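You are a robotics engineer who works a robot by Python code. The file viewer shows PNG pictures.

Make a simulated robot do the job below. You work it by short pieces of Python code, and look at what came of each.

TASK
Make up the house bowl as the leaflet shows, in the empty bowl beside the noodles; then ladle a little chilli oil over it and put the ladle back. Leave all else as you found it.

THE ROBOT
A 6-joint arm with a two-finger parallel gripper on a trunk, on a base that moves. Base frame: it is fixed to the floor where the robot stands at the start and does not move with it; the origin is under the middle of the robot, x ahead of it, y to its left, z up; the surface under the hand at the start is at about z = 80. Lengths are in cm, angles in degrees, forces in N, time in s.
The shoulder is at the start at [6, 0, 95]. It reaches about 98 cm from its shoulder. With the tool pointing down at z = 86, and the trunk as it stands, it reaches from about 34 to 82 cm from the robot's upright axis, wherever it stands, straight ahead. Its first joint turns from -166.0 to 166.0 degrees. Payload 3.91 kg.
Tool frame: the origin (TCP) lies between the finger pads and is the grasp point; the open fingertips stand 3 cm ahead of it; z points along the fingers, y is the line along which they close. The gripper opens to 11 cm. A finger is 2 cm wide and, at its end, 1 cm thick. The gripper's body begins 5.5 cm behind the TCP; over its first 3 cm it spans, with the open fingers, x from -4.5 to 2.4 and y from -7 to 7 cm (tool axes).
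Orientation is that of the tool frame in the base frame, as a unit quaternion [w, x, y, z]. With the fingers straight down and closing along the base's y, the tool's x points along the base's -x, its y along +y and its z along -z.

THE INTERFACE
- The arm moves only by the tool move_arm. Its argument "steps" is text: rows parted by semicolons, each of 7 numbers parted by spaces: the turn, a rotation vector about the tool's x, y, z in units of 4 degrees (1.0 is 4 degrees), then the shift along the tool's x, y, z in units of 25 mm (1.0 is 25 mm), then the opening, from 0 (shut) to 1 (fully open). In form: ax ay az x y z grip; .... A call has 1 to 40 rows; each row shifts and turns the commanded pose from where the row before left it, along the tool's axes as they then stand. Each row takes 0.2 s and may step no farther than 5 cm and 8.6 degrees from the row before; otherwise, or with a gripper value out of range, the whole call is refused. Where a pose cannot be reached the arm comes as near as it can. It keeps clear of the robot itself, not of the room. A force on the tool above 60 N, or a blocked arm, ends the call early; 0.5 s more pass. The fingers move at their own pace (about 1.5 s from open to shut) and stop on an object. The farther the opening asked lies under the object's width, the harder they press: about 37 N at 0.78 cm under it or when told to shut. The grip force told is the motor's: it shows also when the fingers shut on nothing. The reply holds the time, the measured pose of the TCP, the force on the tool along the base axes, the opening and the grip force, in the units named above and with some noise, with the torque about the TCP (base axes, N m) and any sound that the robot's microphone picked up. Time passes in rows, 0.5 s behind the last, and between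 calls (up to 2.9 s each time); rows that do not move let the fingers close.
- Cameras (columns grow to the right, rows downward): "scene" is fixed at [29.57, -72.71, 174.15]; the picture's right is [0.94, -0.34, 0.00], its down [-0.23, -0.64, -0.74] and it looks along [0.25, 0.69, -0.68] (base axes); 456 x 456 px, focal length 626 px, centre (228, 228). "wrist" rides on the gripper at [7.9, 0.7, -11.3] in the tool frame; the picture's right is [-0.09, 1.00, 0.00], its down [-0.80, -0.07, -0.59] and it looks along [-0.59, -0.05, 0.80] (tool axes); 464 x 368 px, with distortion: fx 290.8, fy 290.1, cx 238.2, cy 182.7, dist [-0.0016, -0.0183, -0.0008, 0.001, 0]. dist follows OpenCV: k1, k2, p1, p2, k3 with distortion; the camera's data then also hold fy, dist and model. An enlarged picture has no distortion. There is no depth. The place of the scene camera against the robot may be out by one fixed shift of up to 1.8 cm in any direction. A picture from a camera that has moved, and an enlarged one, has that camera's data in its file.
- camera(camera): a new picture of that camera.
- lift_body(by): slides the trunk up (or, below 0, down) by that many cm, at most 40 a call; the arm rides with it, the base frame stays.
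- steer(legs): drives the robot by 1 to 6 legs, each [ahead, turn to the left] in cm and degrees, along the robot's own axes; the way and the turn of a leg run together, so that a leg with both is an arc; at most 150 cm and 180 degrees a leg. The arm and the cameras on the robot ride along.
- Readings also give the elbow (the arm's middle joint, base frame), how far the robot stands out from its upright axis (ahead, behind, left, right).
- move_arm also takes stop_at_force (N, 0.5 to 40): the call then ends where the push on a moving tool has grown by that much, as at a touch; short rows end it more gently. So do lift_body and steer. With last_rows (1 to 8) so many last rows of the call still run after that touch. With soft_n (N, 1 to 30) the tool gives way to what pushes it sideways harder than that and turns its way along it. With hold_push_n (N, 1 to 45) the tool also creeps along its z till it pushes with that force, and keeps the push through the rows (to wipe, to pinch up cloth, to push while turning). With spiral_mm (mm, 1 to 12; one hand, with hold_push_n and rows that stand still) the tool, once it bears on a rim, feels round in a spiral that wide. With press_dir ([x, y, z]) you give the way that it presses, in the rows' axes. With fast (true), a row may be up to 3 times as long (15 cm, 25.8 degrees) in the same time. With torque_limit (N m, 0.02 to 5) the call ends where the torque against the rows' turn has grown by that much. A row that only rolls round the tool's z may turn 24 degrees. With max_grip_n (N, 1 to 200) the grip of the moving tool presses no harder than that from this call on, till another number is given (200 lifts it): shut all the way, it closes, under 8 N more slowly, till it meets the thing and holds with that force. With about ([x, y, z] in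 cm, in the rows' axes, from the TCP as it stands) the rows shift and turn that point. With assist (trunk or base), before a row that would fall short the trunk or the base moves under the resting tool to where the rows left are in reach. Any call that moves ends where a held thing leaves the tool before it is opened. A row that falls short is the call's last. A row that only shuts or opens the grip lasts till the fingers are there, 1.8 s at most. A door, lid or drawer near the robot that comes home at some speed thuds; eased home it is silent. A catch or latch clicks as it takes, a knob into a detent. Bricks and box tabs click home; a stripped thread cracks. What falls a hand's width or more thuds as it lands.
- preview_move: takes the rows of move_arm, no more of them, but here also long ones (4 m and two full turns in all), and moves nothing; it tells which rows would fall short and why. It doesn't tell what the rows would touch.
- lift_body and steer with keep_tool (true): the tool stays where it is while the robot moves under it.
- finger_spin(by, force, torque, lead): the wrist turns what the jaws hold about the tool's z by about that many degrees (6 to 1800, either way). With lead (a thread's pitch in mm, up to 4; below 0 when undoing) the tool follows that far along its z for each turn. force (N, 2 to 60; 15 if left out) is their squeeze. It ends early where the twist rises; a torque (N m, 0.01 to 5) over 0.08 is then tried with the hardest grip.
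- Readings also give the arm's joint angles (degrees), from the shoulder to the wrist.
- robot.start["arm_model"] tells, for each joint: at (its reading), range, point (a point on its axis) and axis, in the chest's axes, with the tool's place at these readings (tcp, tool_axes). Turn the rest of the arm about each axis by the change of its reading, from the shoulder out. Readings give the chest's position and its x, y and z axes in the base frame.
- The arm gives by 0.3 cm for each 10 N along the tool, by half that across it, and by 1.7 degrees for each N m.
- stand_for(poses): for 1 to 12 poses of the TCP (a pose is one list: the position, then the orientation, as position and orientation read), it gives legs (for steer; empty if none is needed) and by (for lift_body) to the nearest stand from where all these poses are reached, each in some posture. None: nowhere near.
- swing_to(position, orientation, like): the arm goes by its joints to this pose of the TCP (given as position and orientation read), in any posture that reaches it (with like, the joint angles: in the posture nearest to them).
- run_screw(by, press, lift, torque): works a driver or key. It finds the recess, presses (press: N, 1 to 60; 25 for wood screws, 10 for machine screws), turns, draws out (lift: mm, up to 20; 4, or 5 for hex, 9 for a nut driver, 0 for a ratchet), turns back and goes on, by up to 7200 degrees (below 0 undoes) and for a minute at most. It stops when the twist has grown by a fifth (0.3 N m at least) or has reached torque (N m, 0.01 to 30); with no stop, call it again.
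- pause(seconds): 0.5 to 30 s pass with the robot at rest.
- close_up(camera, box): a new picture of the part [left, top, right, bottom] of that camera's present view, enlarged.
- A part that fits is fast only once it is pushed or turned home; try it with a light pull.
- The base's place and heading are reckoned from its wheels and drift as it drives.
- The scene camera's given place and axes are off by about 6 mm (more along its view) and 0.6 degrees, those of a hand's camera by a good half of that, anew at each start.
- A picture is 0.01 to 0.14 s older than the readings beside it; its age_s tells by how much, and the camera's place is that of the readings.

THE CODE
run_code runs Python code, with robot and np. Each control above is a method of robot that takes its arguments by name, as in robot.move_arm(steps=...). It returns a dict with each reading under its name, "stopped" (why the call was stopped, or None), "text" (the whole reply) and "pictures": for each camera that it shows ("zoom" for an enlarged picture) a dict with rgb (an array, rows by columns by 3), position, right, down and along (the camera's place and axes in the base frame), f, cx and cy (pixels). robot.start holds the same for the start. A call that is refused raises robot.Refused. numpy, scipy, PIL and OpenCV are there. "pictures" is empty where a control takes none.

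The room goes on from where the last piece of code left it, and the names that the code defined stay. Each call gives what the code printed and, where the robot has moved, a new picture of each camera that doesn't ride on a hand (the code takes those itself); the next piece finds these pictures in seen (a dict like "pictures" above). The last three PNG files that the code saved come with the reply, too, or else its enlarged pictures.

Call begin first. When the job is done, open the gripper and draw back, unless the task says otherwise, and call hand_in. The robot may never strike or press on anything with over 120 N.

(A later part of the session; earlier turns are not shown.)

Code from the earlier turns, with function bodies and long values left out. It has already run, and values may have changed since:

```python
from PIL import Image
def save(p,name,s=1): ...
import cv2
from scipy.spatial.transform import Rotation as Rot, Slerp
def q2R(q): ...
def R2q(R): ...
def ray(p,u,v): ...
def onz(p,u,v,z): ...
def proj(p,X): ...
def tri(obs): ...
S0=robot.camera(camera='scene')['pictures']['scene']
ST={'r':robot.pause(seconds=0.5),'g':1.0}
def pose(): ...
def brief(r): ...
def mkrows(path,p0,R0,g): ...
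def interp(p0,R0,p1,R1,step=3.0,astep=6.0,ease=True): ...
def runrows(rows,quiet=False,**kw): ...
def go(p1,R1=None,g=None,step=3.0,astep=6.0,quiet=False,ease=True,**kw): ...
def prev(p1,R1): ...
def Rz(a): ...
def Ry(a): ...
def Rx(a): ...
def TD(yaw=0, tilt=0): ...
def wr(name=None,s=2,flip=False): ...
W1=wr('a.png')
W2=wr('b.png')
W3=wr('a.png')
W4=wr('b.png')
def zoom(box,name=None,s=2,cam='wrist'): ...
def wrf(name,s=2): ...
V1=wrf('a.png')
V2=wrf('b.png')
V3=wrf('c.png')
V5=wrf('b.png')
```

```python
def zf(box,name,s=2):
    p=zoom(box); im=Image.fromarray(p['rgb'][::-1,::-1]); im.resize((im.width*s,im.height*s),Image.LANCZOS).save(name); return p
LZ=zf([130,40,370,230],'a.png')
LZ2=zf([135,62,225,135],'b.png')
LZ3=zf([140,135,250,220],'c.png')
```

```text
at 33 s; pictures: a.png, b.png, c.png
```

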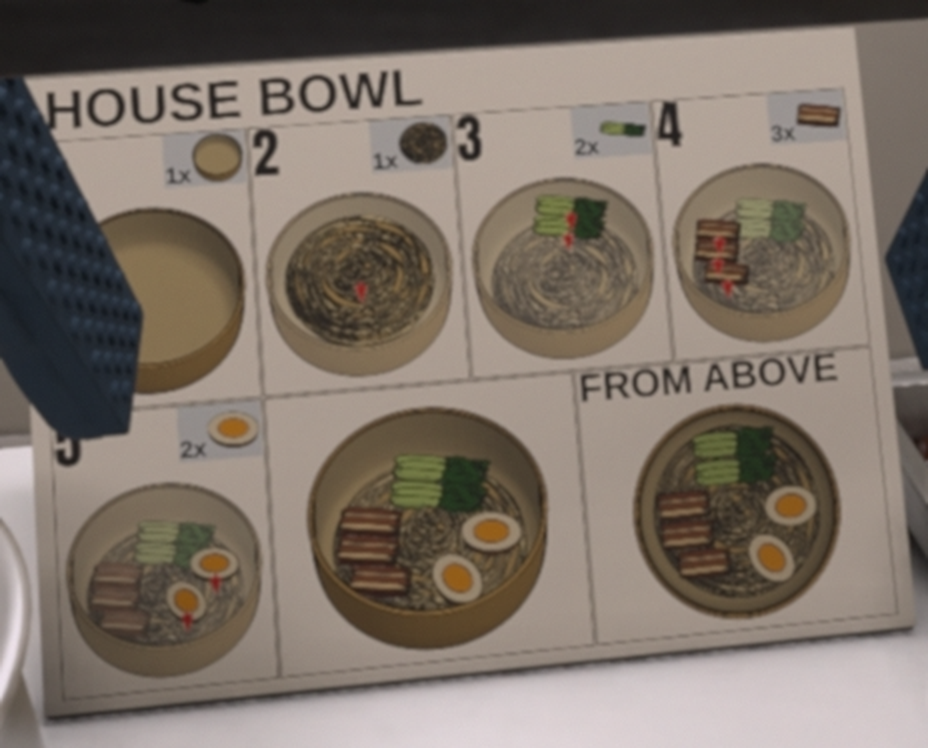

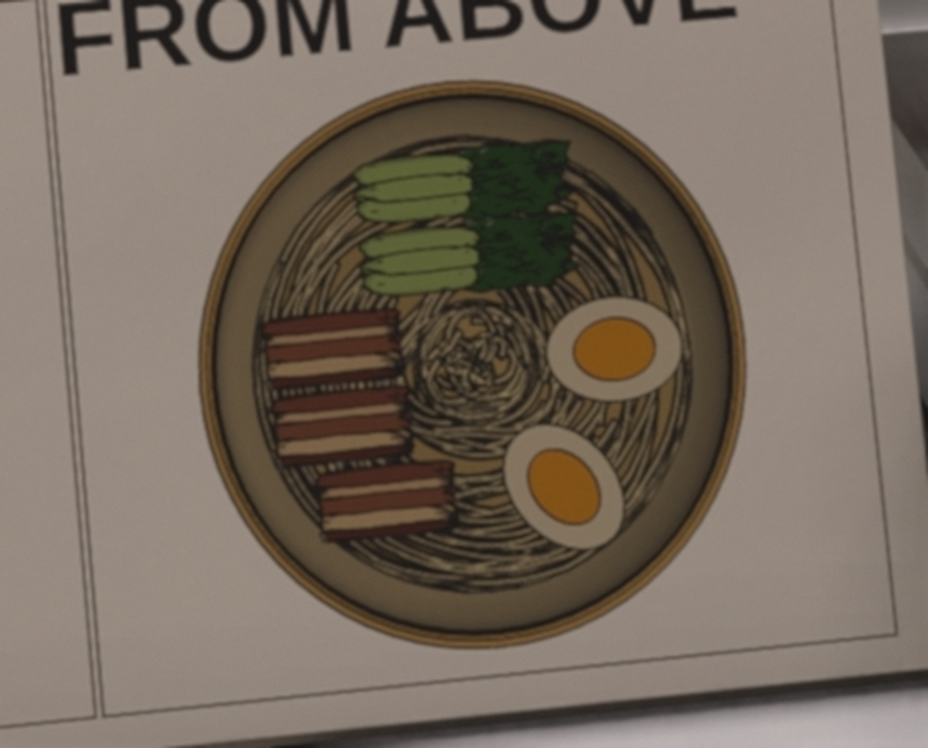

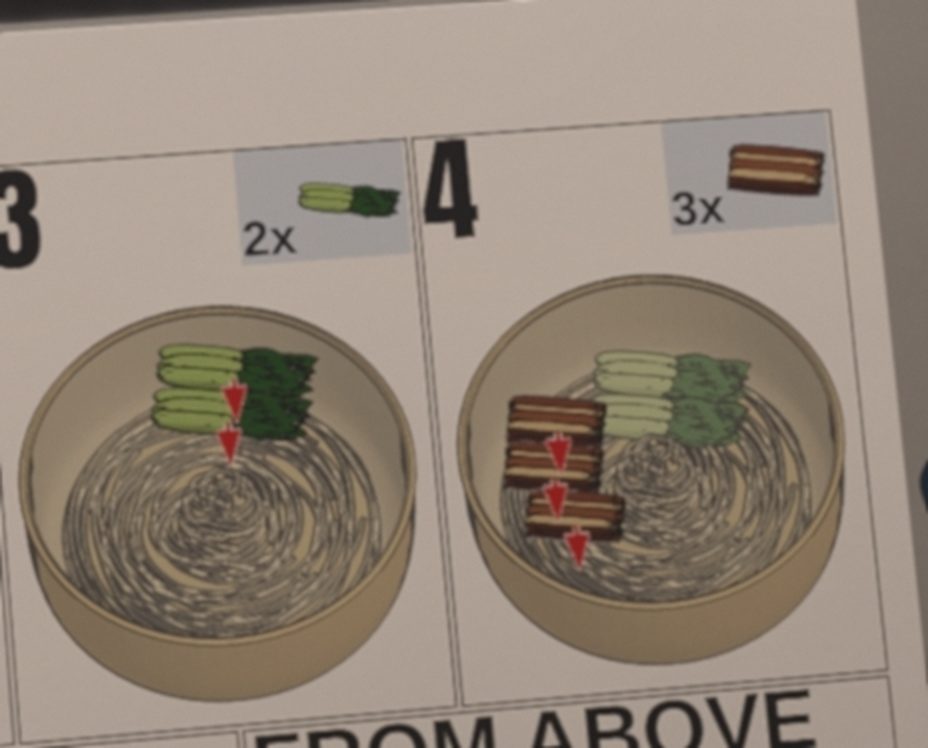

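```python
H_,W_=LZ['rgb'].shape[:2]
def fr(p,u,v):
    h,w=p['rgb'].shape[:2]; return ray(p,w-1-(u-0.5)/2,h-1-(v-0.5)/2)
def ln(a,b): n=np.cross(fr(LZ,*a),fr(LZ,*b)); return n/np.linalg.norm(n)
hs=np.array([ln((65,699),(897,612)),ln((250,127),(846,87)),ln((265,398),(868,346))])
vs=np.array([ln((846,87),(897,612)),ln((250,127),(279,676))])
hd=np.linalg.svd(hs)[2][-1]; vd=np.linalg.svd(vs)[2][-1]
if hd[1]>0: hd=-hd
if vd[2]<0: vd=-vd
print(hd,vd,hd@vd)
n=np.cross(hd,vd); n/=np.linalg.norm(n); vd=np.cross(n,hd)
o=np.array(LZ2['position']); d=fr(LZ2,472,364); C=o+d*55
g=np.linspace(-6.5,6.5,900); U,V=np.meshgrid(g,-g)
X=C+U[...,None]*hd+V[...,None]*vd
uv=proj(LZ2,X.reshape(-1,3)).reshape(900,900,2).astype(np.float32)
im=cv2.remap(LZ2['rgb'],uv[...,0],uv[...,1],cv2.INTER_CUBIC)
im=np.clip(im*1.5,0,255).astype(np.uint8); TOP=im.copy()
Image.fromarray(im).save('a.png')
```

```text
[ 0.11 -0.99 -0.  ] [0.5  0.05 0.86] 0.007395966730963835
at 33 s; pictures: a.png
```

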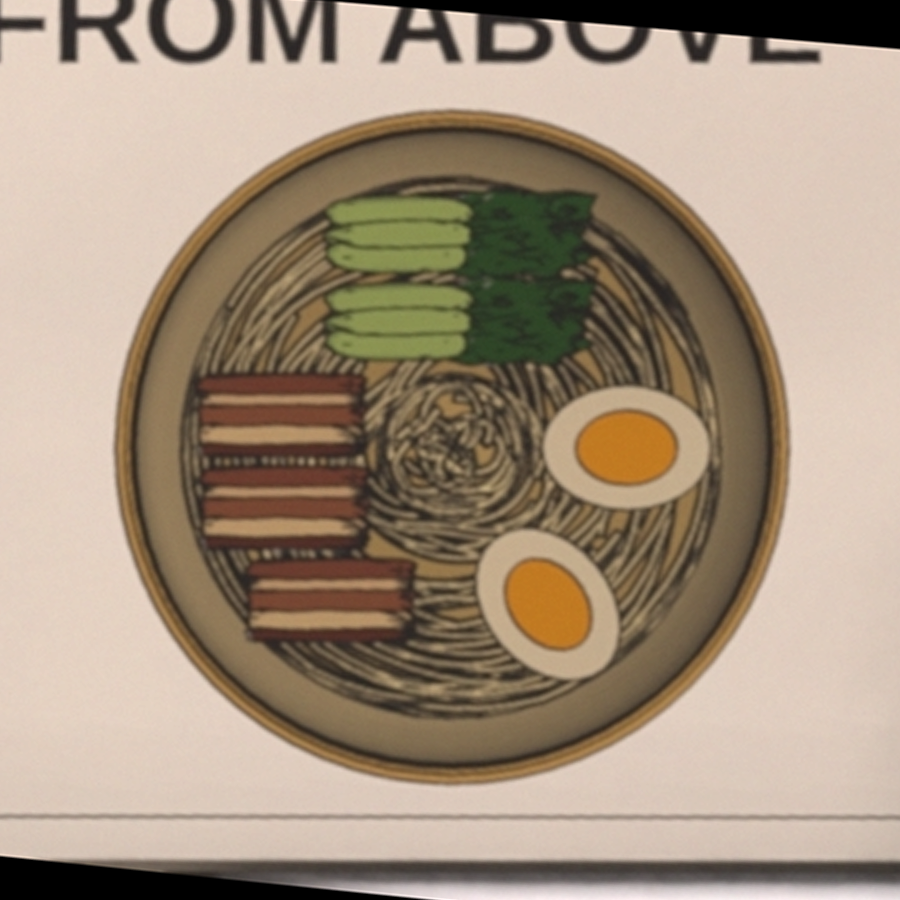

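```python
go([36,-22,112],TD(0,22),step=4)
B1=wr('a.png')
B1z=zoom([115,0,365,200],'b.png')
go([36,-42,108],TD(0,22),step=4)
N1=wr(); N1z=zoom([125,0,345,190],'c.png')
```

```text
position: [35.99, -21.95, 111.84] | orientation: [-0.189, -0.001, 0.982, 0.002] | wrist_force: [-0.2, 0.5, 0.3] | torque: [-0.01, 0.0, -0.01] | opening: 11.02 | finger_force: 0.0 | joint angles: [30.4, 10.4, 0.0, 114.1, -11.1, 74.9, -25.7] | stopped: None
  >> joints allow a turn about the tool's z of: [190.0, -140.0]
position: [36.07, -42.14, 108.05] | orientation: [-0.19, 0.0, 0.982, -0.001] | wrist_force: [0.3, -0.9, -0.2] | torque: [0.01, -0.01, -0.03] | opening: 11.02 | finger_force: 0.1 | joint angles: [48.2, 29.4, 0.0, 92.1, -16.9, 74.1, -41.2] | stopped: None
  >> joints allow a turn about the tool's z of: [210.0, -130.0]
at 38 s; pictures: scene, a.png, b.png, c.png
```

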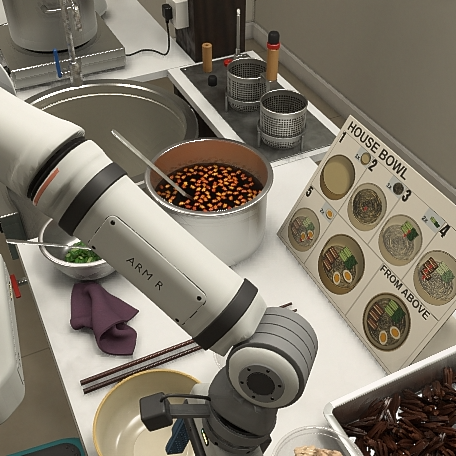

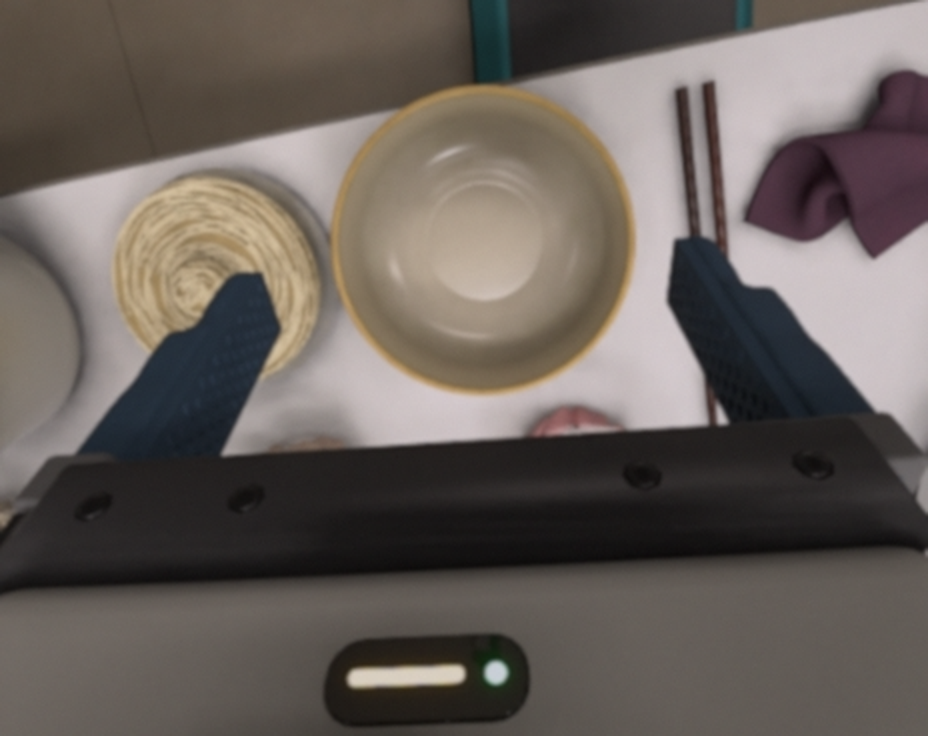

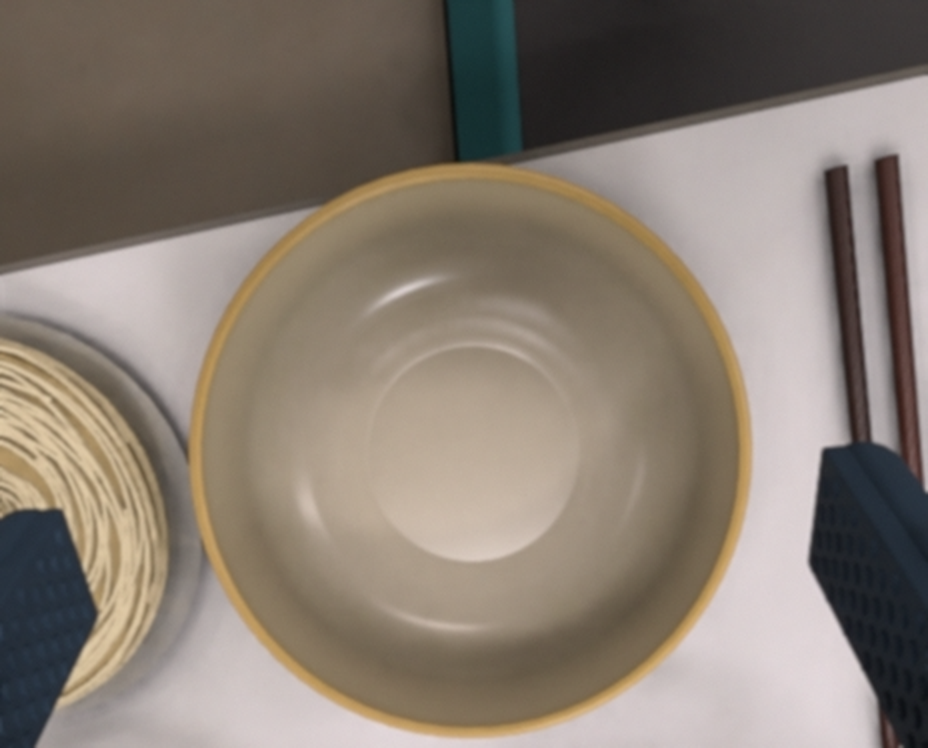

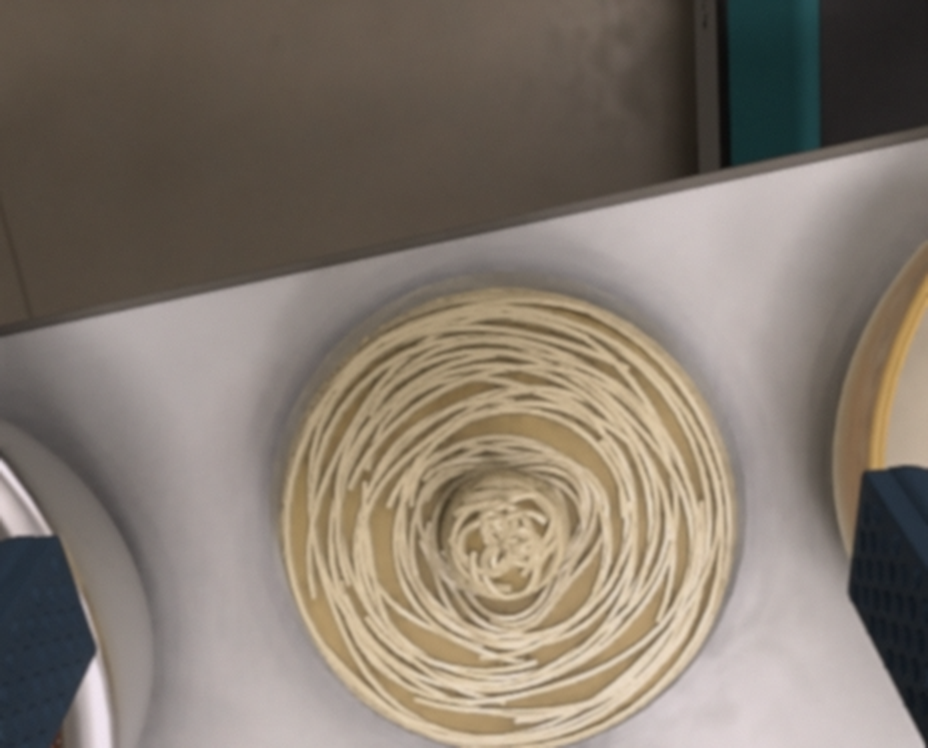

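```python
go([20,-43,110],TD(0,-20),step=4)
prev([18,-43,94],TD(0,-42))
go([18,-43,94],TD(0,-42),step=3)
N2=wrf('a.png'); N2z=zoom([150,40,330,190],'b.png')
```

```text
position: [19.94, -42.72, 109.99] | orientation: [0.173, 0.002, 0.985, -0.003] | wrist_force: [0.0, 0.2, -0.5] | torque: [0.01, 0.0, 0.01] | opening: 11.02 | finger_force: 0.1 | joint angles: [80.7, 11.2, 0.0, 115.8, 25.1, 52.0, -96.0] | stopped: None
  >> joints allow a turn about the tool's z of: [260.0, -70.0]
every row is in reach
position: [17.98, -43.02, 94.12] | orientation: [0.358, 0.0, 0.934, 0.002] | wrist_force: [0.3, 1.0, -0.4] | torque: [0.02, 0.03, 0.04] | opening: 11.02 | finger_force: 0.1 | joint angles: [92.2, 32.6, 0.0, 123.7, 64.0, 47.9, -146.9] | stopped: None
  >> joints allow a turn about the tool's z of: [320.0, -20.0]
at 42 s; pictures: scene, a.png, b.png
```

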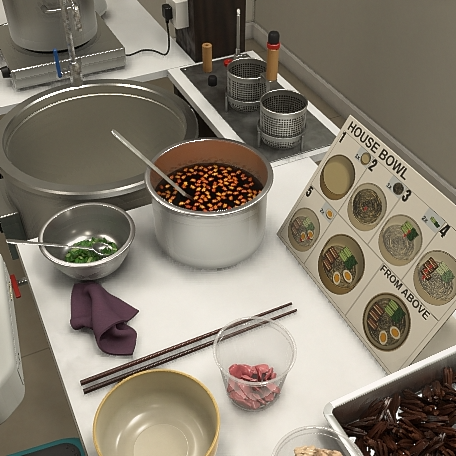

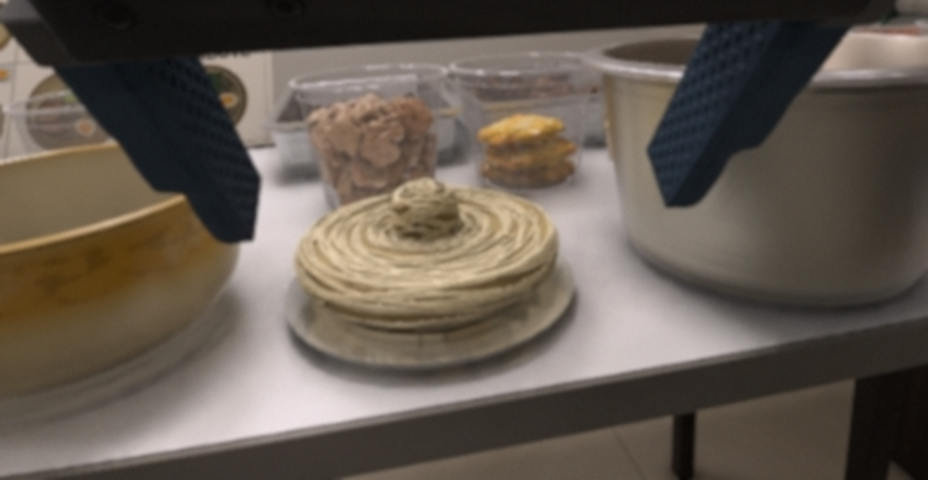

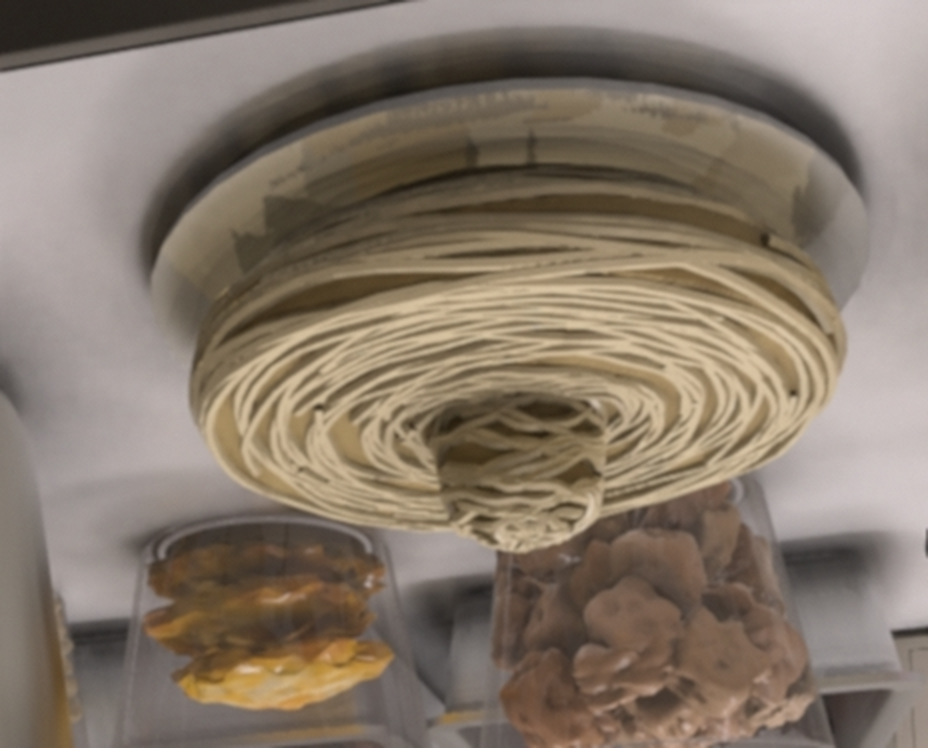

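```python
from scipy.optimize import least_squares
from PIL import ImageDraw
def h(u): return (u-0.5)/2
def fitcirc(obs,x0,fixr=None,fixz=None):
    rays=[(np.array(p['position']),ray(p,u,v)) for p,u,v in obs]
    def f(x):
        z=x[2] if fixz is None else fixz; r=x[3] if fixr is None else fixr
        out=[]
        for o,d in rays:
            X=o+d*(z-o[2])/d[2]; out.append(np.hypot(X[0]-x[0],X[1]-x[1])-r)
        return out
    s=least_squares(f,x0,loss='soft_l1',f_scale=0.1); return s.x,np.std(s.fun)
def circ(c,r,n=72):
    a=np.linspace(0,2*np.pi,n); return np.stack([c[0]+r*np.cos(a),c[1]+r*np.sin(a),np.full(n,c[2])],1)
def over(p,curves,name,s=2,pts=()):
    im=Image.fromarray(p['rgb']); im=im.resize((im.width*s,im.height*s),Image.LANCZOS); d=ImageDraw.Draw(im)
    for c in curves:
        uv=proj(p,c)*s+(s-1)/2; d.line([tuple(x) for x in uv],fill=(255,0,0),width=1)
    for X in pts:
        u,v=proj(p,X)*s+(s-1)/2; d.line([u-6,v,u+6,v],fill=(0,0,255)); d.line([u,v-6,u,v+6],fill=(0,0,255))
    im.save(name)
def rimpts(p,c,r,w=0.9,n=60):
    # most saturated yellow along radial lines
    hsv=cv2.cvtColor(p['rgb'],cv2.COLOR_RGB2HSV).astype(np.float32); rgb=p['rgb'].astype(np.float32)
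    sc=rgb[...,0]-rgb[...,2]
    out=[]
    for a in np.linspace(0,2*np.pi,n,endpoint=False):
        rr=np.linspace(r-w,r+w,61); X=np.stack([c[0]+rr*np.cos(a),c[1]+rr*np.sin(a),np.full(61,c[2])],1)
        uv=proj(p,X).astype(np.float32)
        if uv.min()<1 or uv[:,0].max()>sc.shape[1]-2 or uv[:,1].max()>sc.shape[0]-2: continue
        v=cv2.remap(sc,uv[None,:,0],uv[None,:,1],cv2.INTER_LINEAR)[0]
        i=v.argmax()
        if v[i]>60 and 3<i<57:
            wt=np.clip(v-0.85*v[i],0,None); out.append((p,*(wt@uv/wt.sum())))
    return out
obs=[(B1z,h(u),h(v)) for u,v in [(468,169),(745,440),(480,733),(196,455)]]+[(W3,h(u),h(v)) for u,v in [(567,245),(680,131),(779,230),(660,345)]]+[(W1,h(u),h(v)) for u,v in [(185,127),(285,20),(40,20)]]
x,s=fitcirc(obs,[36,-22,87,9]);print(x,s)
obs=sum([rimpts(p,x[:3],x[3]) for p in (B1z,B1,W1,W2,W3,W4,V5)],[])
x,s=fitcirc(obs,x);print(len(obs),x,s); BOWL=x.copy()
print('scene',fitcirc(rimpts(S0,x[:3],x[3],1.5),x,fixz=x[2]))
print('knob top',tri([(N1z,h(505),h(542)),(N2z,h(528),h(535))]))
obs=[(N1z,h(u),h(v)) for u,v in [(283,520),(737,520),(505,287),(345,355),(670,360),(350,690),(680,680)]]+[(N2z,h(u),h(v)) for u,v in [(200,420),(843,365),(400,527),(700,488),(250,487)]]
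x,s=fitcirc(obs,[36,-42,83,7]);print(x,s); NEST=x.copy()
over(N2z,[circ(x[:3],x[3])]+[circ([x[0],x[1],z],1.7) for z in (84,85,86)],'a.png')
over(N2,[circ(x[:3],x[3]),circ(BOWL[:3],BOWL[3])],'b.png')
over(B1z,[circ(x[:3],x[3]),circ(BOWL[:3],BOWL[3]),circ([*BOWL[:2],81],4)],'c.png')
```

```text
[ 34.96 -22.28  88.04   9.33] 0.12372423687422737
272 [ 34.99 -22.37  88.46   9.21] 0.1616060800700198
scene (array([ 36.28, -22.01,  88.46,   9.33]), np.float64(0.019228537090896367))
knob top (array([ 36.33, -42.09,  86.71]), array([0.1, 0.1]))
[ 36.35 -42.11  83.91   7.46] 0.11808400521955897
at 42 s; pictures: a.png, b.png, c.png
```

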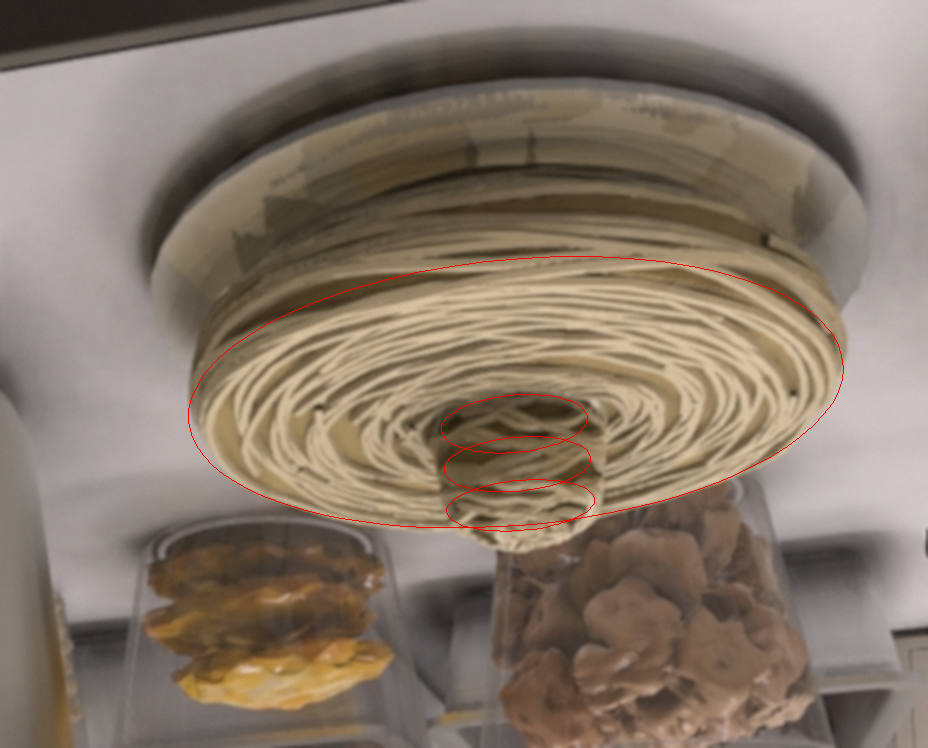

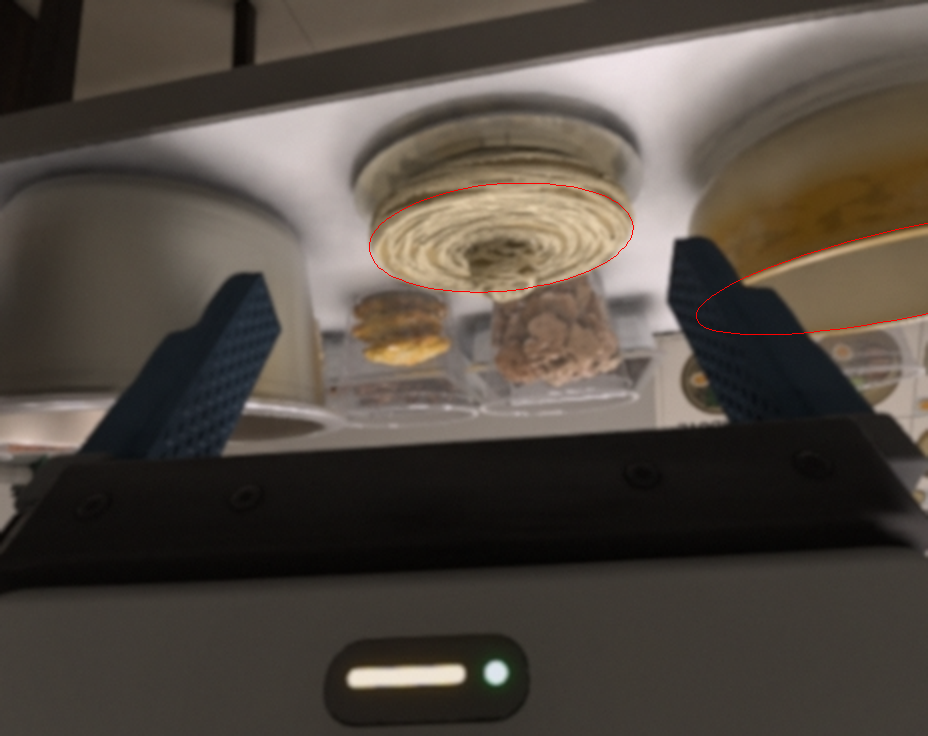

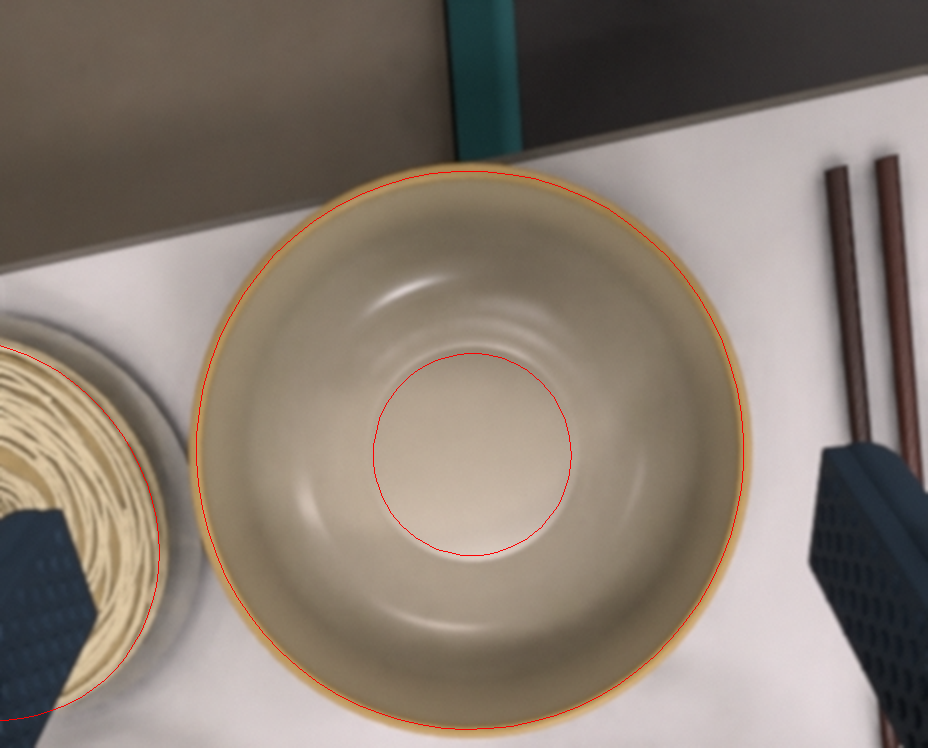

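```python
p_,R_=pose()
CAMP=R_.T@(np.array(N2['position'])-p_); CAMR=R_.T@np.stack([N2['right'],N2['down'],N2['along']],1)
print(CAMP,CAMR)
def lookpose(X,R,dist=36,u=238,v=112):
    d=CAMR@np.array([(u-238.2)/290.8,(v-182.7)/290.1,1]); d/=np.linalg.norm(d)
    return np.array(X)-R@d*dist-R@CAMP
go([20,-43,108],TD(0,-15),step=4,quiet=True)
CAL=[]
for yaw,tilt,dist in [(0,0,40),(50,15,36),(90,0,40),(30,22,33),(-45,10,36),(-90,22,34),(-135,10,38),(-175,22,36),(-180,40,36),(-100,-5,42)]:
    R=TD(yaw,tilt); p=lookpose(BOWL[:3],R,dist)
    if p[2]<106: print('low',p); p[2]=106
    if np.hypot(p[0]-6,p[1])<28: print('near',p); continue
    r=go(p,R,step=4,astep=8,quiet=True)
    r=robot.pause(seconds=0.5); ST['r']=r
    z=zoom([120,10,356,200]); CAL.append(z); print(yaw,tilt,r['position'],r['joint angles'])
im=np.vstack([np.hstack([c['rgb'][::2,::2] for c in CAL[i:i+3]]) for i in range(0,len(CAL)//3*3,3)]); Image.fromarray(im).save('a.png')
```

```text
[  7.77   0.7  -11.16] [[-0.09 -0.8  -0.59]
 [ 1.   -0.07 -0.05]
 [-0.   -0.59  0.8 ]]
0 0 [27.23, -21.78, 114.36] [45.9, -10.4, 0.0, 130.4, 0.4, 60.0, -46.1]
50 15 [34.38, -22.22, 111.18] [29.6, 1.3, 0.0, 125.3, -17.6, 57.4, -69.6]
90 0 [34.48, -29.89, 114.31] [46.4, 5.0, 0.0, 114.3, 0.0, 60.9, -136.5]
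30 22 [37.06, -20.73, 108.19] [24.1, 10.5, 0.0, 120.8, -19.9, 63.6, -42.6]
-45 10 [33.86, -20.5, 111.09] [37.1, 2.9, 0.0, 122.8, 1.4, 64.1, 7.2]
-90 22 [35.46, -25.03, 109.12] [48.0, 13.2, 0.0, 115.2, 15.5, 69.2, 34.3]
-135 10 [37.16, -20.89, 113.38] [39.3, -0.1, 0.0, 122.4, 12.2, 57.2, 89.2]
-175 22 [32.52, -23.22, 111.01] [51.6, -6.6, 0.0, 135.3, 27.6, 42.1, 104.2]
-180 40 [26.9, -22.79, 109.74] [69.2, -11.1, 0.0, 146.9, 53.4, 44.0, 70.0]
-100 -5 [37.56, -11.91, 115.35] [17.8, -6.6, 0.0, 125.4, -5.4, 60.7, 84.5]
at 71 s; pictures: scene, a.png
```

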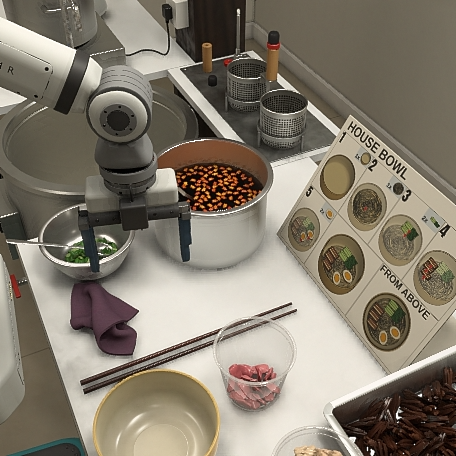

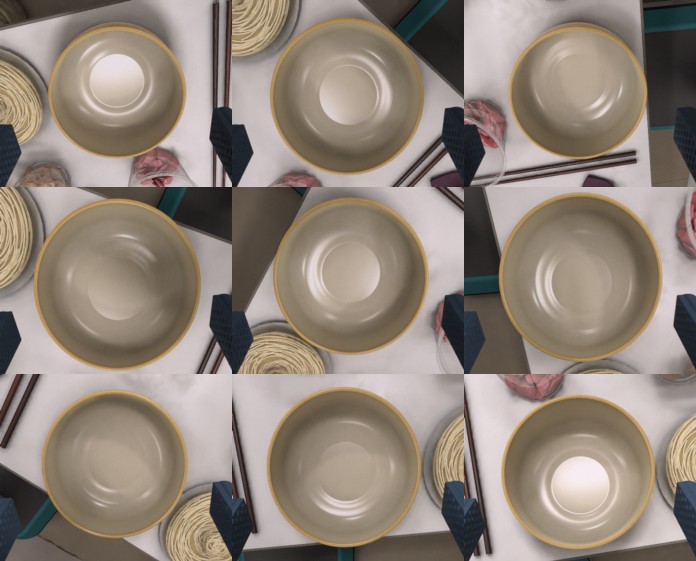

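```python
allp=CAL+[B1z,W1,W2,W3,W4,V5]
obsl=[rimpts(p,BOWL[:3],BOWL[3]) for p in allp]
for o in obsl: print(len(o),fitcirc(o,BOWL,fixz=88.3))
def corr(p,c):
    q=dict(p); Rm=np.stack([p['right'],p['down'],p['along']],1)
    q['position']=np.array(p['position'])+Rm@c[:3]
    Rn=Rm@Rot.from_rotvec(c[3:6],degrees=True).as_matrix()
    q['right'],q['down'],q['along']=Rn.T; return q
pre=[]
for p,o in zip(allp,obsl):
    if len(o)<10: continue
    Rm=np.stack([p['right'],p['down'],p['along']],1)
    pre.append((np.array(p['position']),Rm,np.array([Rm.T@ray(p,u,v) for _,u,v in o])))
def f(x):
    dR=Rot.from_rotvec(x[7:10],degrees=True).as_matrix(); out=[]
    for o,Rm,D in pre:
        oo=o+Rm@x[4:7]; d=D@(Rm@dR).T; X=oo+d*((x[2]-oo[2])/d[:,2])[:,None]
        out.append(np.hypot(X[:,0]-x[0],X[:,1]-x[1])-x[3])
    return np.concatenate(out+[x[4:7]*0.6,x[7:10]*0.6])
s=least_squares(f,[*BOWL,0,0,0,0,0,0],loss='soft_l1',f_scale=0.1); print(s.x,np.std(s.fun))
print(np.std(f(np.array([*BOWL,0,0,0,0,0,0]))))
```

```text
60 (array([ 35.16, -22.35,  88.35,   9.26]), np.float64(0.011203454113384727))
60 (array([ 35.44, -22.39,  88.46,   9.27]), np.float64(0.009144279908013505))
60 (array([ 35.44, -22.13,  88.46,   9.25]), np.float64(0.01355841032322103))
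59 (array([ 35.31, -22.34,  88.45,   9.3 ]), np.float64(0.013217376818401367))
60 (array([ 35.1 , -22.17,  88.55,   9.3 ]), np.float64(0.011022707297121955))
60 (array([ 34.95, -21.9 ,  88.46,   9.32]), np.float64(0.014003780064865388))
60 (array([ 35.12, -21.83,  88.46,   9.3 ]), np.float64(0.015709335485510855))
60 (array([ 35.27, -21.77,  88.81,   9.3 ]), np.float64(0.014013298306977062))
55 (array([ 35.45, -21.74,  88.46,   9.3 ]), np.float64(0.013372718210518242))
60 (array([ 34.91, -21.91,  88.46,   9.26]), np.float64(0.017442472486047567))
55 (array([ 35.05, -22.38,  88.46,   9.29]), np.float64(0.014185936456646774))
29 (array([ 34.85, -22.43,  88.68,   9.38]), np.float64(0.023477360970357075))
21 (array([ 35.1 , -22.27,  88.46,   9.19]), np.float64(0.008714412558949208))
47 (array([ 34.84, -22.37,  88.53,   9.15]), np.float64(0.02213315577762806))
29 (array([ 35.05, -22.57,  -9.7 ,   9.1 ]), np.float64(0.05803876976145519))
30 (array([ 34.98, -21.68,  89.6 ,   9.22]), np.float64(0.03371118657645695))
[ 35.22 -22.06  88.6    9.24   0.08  -0.26  -0.16  -0.6    0.3    0.02] 0.060184673434378055
0.3122799888720525
at 71 s; pictures: none, as the robot has not moved
```

```python
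CC=s.x[4:10].copy(); BOWL=s.x[:4].copy(); BOWL0=BOWL.copy()
def C_(p): return corr(p,CC)
def wr(name=None,s=2):
    p=C_(robot.camera(camera='wrist')['pictures']['wrist'])
    if name: save(p,name,s)
    return p
def zoom(box,name=None,s=2,cam='wrist'):
    p=robot.close_up(camera=cam,box=[int(b) for b in box])['pictures']['zoom']
    if cam=='wrist': p=C_(p)
    if name: save(p,name,s)
    return p
n1,n2=C_(N1z),C_(N2z)
print('knob top',tri([(n1,h(505),h(542)),(n2,h(528),h(535))]))
obs=[(n1,h(u),h(v)) for u,v in [(283,520),(737,520),(505,287),(345,355),(670,360),(350,690),(680,680)]]+[(n2,h(u),h(v)) for u,v in [(200,420),(843,365),(400,527),(700,488),(250,487)]]
x,s_=fitcirc(obs,[36,-42,83,7]);print(x,s_); NEST=x.copy()
print('chopstick tip z',tri([(C_(B1),h(681),h(88)),(C_(W3),h(802),h(125))]))
go([NEST[0],NEST[1],108],TD(0,0),step=4,astep=8,quiet=True)
go([NEST[0],NEST[1],94],TD(0,0),g=0.6)
P=wr(); over(P,[circ(NEST[:3],NEST[3]),circ([*NEST[:2],84.2],1.9),circ([*NEST[:2],86],1.9)],'a.png')
```

```text
knob top (array([ 36.43, -41.83,  86.77]), array([0.1, 0.1]))
[ 36.49 -41.83  84.03   7.47] 0.1123290479789896
chopstick tip z (array([25.66, -7.58, 80.81]), array([0.03, 0.03]))
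position: [36.22, -41.82, 94.06] | orientation: [-0.002, 0.002, 1.0, 0.0] | wrist_force: [0.6, 0.2, 0.4] | torque: [0.01, 0.02, 0.04] | opening: 6.63 | finger_force: 0.1 | joint angles: [54.0, 34.2, 0.0, 107.0, -0.3, 38.9, -53.6] | stopped: None
  >> joints allow a turn about the tool's z of: [220.0, -120.0]
at 76 s; pictures: scene, a.png
```

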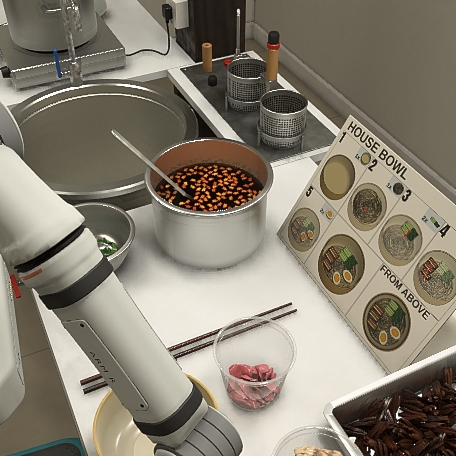

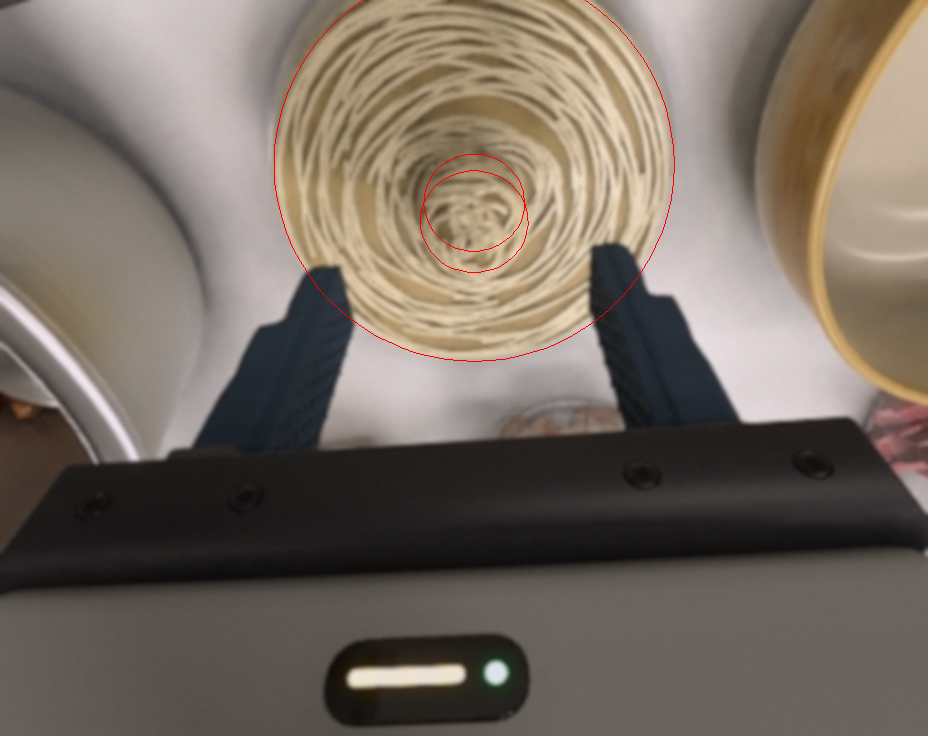

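```python
def meas(n=3):
    ps=[];qs=[]
    for i in range(n):
        r=robot.pause(seconds=0.5); ps.append(r['position']); qs.append(q2R(r['orientation']))
    r=dict(r); r['position']=list(np.mean(ps,0)); r['orientation']=R2q(Rot.from_matrix(qs).mean().as_matrix()); ST['r']=r
    return np.array(ps)
print(meas(4))
def fine(p1,R1,g=None,**kw):
    meas(1); r=go(p1,R1,g=g,quiet=True,**kw); return r
fine([NEST[0],NEST[1],90],TD(0,0)); print(meas(3))
r=go([NEST[0],NEST[1],86.8],TD(0,0),step=0.25,ease=False,stop_at_force=2.5)
P=wr('a.png')
```

```text
[[ 36.25 -41.82  94.06]
 [ 36.25 -41.82  94.07]
 [ 36.25 -41.82  94.07]
 [ 36.25 -41.82  94.07]]
[[ 36.43 -41.75  89.97]
 [ 36.44 -41.76  89.97]
 [ 36.43 -41.76  89.97]]
position: [36.5, -42.17, 87.23] | orientation: [0.002, 0.002, 1.0, -0.001] | wrist_force: [-0.3, 0.1, 0.7] | torque: [0.01, -0.03, -0.05] | opening: 6.59 | finger_force: 0.0 | joint angles: [54.1, 41.8, 0.0, 106.8, 0.2, 31.1, -54.1] | stopped: stopped in row 13: the force on the tool changed by as much as was asked; the commanded pose now lies on the row's line, as far along as the tool got
  >> joints allow a turn about the tool's z of: [220.0, -110.0]
  >> stopped in row 13: the force on the tool changed by as much as was asked; the commanded pose now lies on the row's line, as far along as the tool got
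at 84 s; pictures: scene, a.png
```

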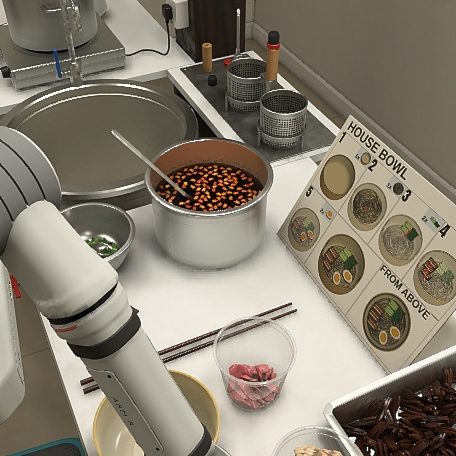

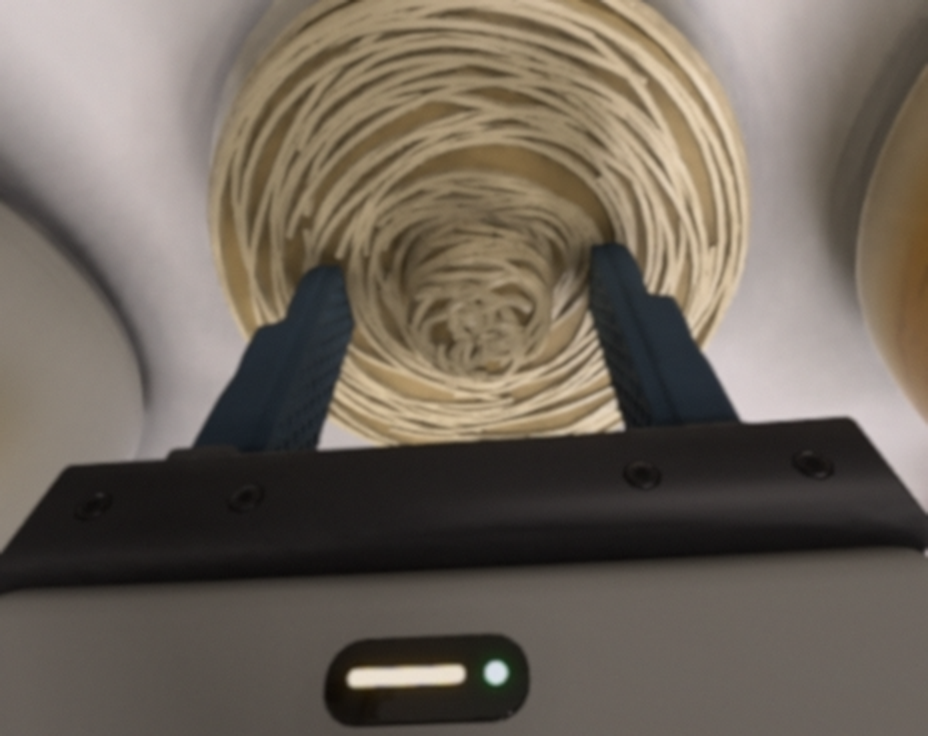

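```python
def grip(g,n=1,quiet=False,**kw):
    ST['g']=g
    return runrows([f'0 0 0 0 0 0 {g}']*n,quiet,**kw)
def still(n=6,quiet=False):
    return runrows([f"0 0 0 0 0 0 {ST['g']}"]*n,quiet)
go([NEST[0],NEST[1],87.4],TD(0,0))
still(8)
grip(0,1,max_grip_n=12)
still(8)
p,R=pose()
go(p+[0,0,2],TD(0,0),step=0.5)
still(8)
P=wr('a.png')
```

```text
position: [36.56, -41.68, 87.47] | orientation: [0.002, -0.003, 1.0, -0.001] | wrist_force: [0.6, -0.3, 0.0] | torque: [0.02, 0.0, -0.01] | opening: 6.62 | finger_force: 0.1 | joint angles: [53.9, 41.4, 0.0, 107.4, 0.2, 31.1, -54.3] | stopped: None
  >> joints allow a turn about the tool's z of: [220.0, -120.0]
position: [36.57, -41.72, 87.48] | orientation: [0.002, -0.003, 1.0, -0.001] | wrist_force: [0.2, -0.7, -0.2] | mean force: [0.1, 0.17, -0.12] | torque: [0.0, -0.01, 0.02] | opening: 6.62 | finger_force: 0.0 | joint angles: [53.9, 41.4, 0.0, 107.4, 0.2, 31.1, -54.3] | stopped: None
  >> joints allow a turn about the tool's z of: [220.0, -120.0]
position: [36.61, -41.73, 87.51] | orientation: [0.001, -0.003, 1.0, 0.0] | wrist_force: [-0.4, -1.2, 0.8] | mean force: [-0.13, -0.06, 0.07] | torque: [0.01, -0.03, 0.01] | opening: 4.05 | finger_force: 10.4 | joint angles: [53.9, 41.4, 0.0, 107.2, 0.2, 31.3, -54.3] | stopped: None
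  >> joints allow a turn about the tool's z of: [220.0, -120.0]
position: [36.61, -41.73, 87.51] | orientation: [0.001, -0.003, 1.0, 0.0] | wrist_force: [0.2, 1.0, 0.2] | mean force: [-0.16, -0.06, 0.53] | torque: [0.03, 0.0, 0.02] | opening: 4.05 | finger_force: 10.1 | joint angles: [53.9, 41.4, 0.0, 107.2, 0.2, 31.3, -54.3] | stopped: None
  >> joints allow a turn about the tool's z of: [220.0, -120.0]
position: [36.57, -41.82, 89.34] | orientation: [0.001, 0.002, 1.0, 0.0] | wrist_force: [0.3, 0.0, -2.6] | torque: [0.01, -0.01, -0.03] | opening: 4.05 | finger_force: 10.3 | joint angles: [53.8, 39.3, 0.0, 107.2, 0.2, 33.4, -53.7] | stopped: None
  >> joints allow a turn about the tool's z of: [220.0, -120.0]
position: [36.71, -41.78, 89.47] | orientation: [0.001, 0.002, 1.0, 0.0] | wrist_force: [0.7, 0.4, -2.4] | mean force: [-0.09, -0.11, -2.94] | torque: [0.02, 0.03, 0.0] | opening: 4.05 | finger_force: 10.7 | joint angles: [53.7, 39.2, 0.0, 107.3, 0.2, 33.5, -53.6] | stopped: None
  >> joints allow a turn about the tool's z of: [220.0, -120.0]
at 93 s; pictures: scene, a.png
```

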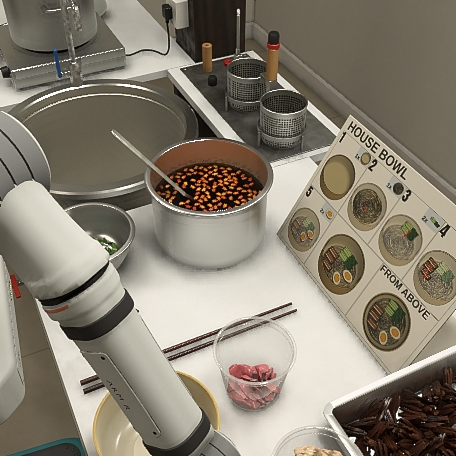

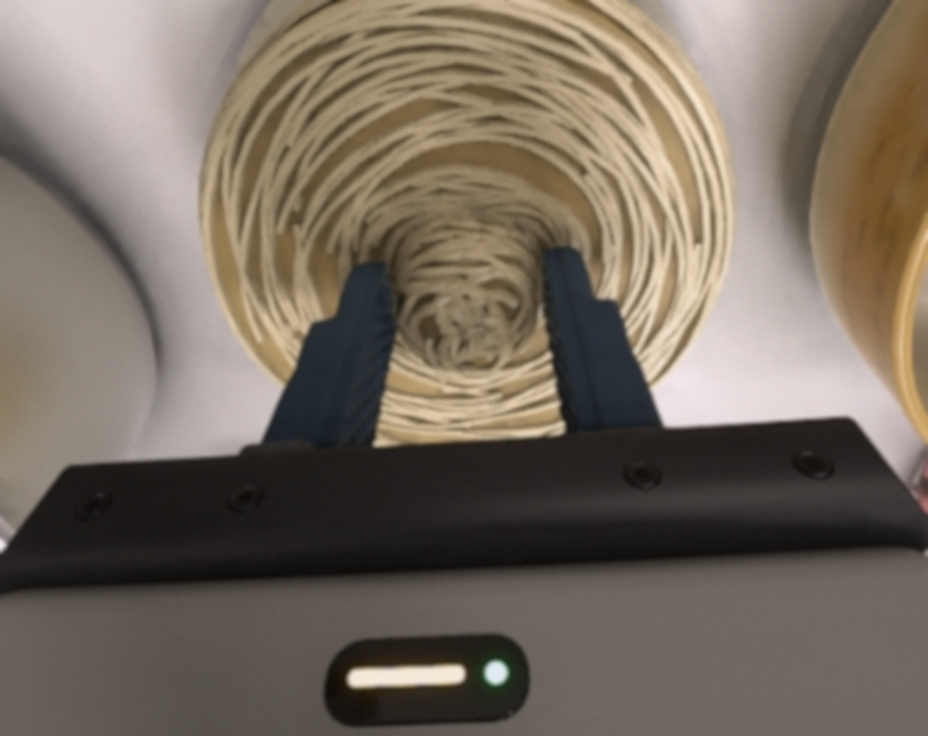

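```python
grip(0,2,max_grip_n=16,quiet=True)
p,R=pose()
go([p[0],p[1],99],TD(0,0),step=1.5)
P=wr('a.png')
go([BOWL[0]+0.1,BOWL[1],99],TD(0,0),step=2)
still(5)
P=wr(); over(P,[circ(BOWL[:3],BOWL[3]),circ(pose()[0]-[0,0,3.4],7.47)],'b.png')
```

```text
position: [36.66, -41.55, 98.99] | orientation: [0.001, 0.002, 1.0, 0.0] | wrist_force: [-0.5, -0.2, -2.3] | torque: [0.0, 0.03, 0.02] | opening: 4.06 | finger_force: 14.4 | joint angles: [53.6, 29.3, 0.0, 105.9, 0.1, 44.8, -53.5] | stopped: None
  >> joints allow a turn about the tool's z of: [220.0, -120.0]
position: [35.38, -22.39, 98.92] | orientation: [-0.002, -0.001, 1.0, 0.001] | wrist_force: [0.4, 0.8, -2.6] | torque: [0.02, 0.01, 0.0] | opening: 4.06 | finger_force: 13.7 | joint angles: [37.2, 13.7, 0.0, 132.4, -0.3, 34.1, -37.0] | stopped: None
  >> joints allow a turn about the tool's z of: [210.0, -130.0]
position: [35.38, -22.43, 98.91] | orientation: [-0.002, -0.001, 1.0, 0.001] | wrist_force: [-0.3, -0.1, -3.1] | mean force: [-0.14, 0.13, -2.91] | torque: [0.02, -0.02, 0.02] | opening: 4.06 | finger_force: 14.7 | joint angles: [37.2, 13.7, 0.0, 132.3, -0.3, 34.1, -37.1] | stopped: None
  >> joints allow a turn about the tool's z of: [210.0, -130.0]
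at 100 s; pictures: scene, a.png, b.png
```

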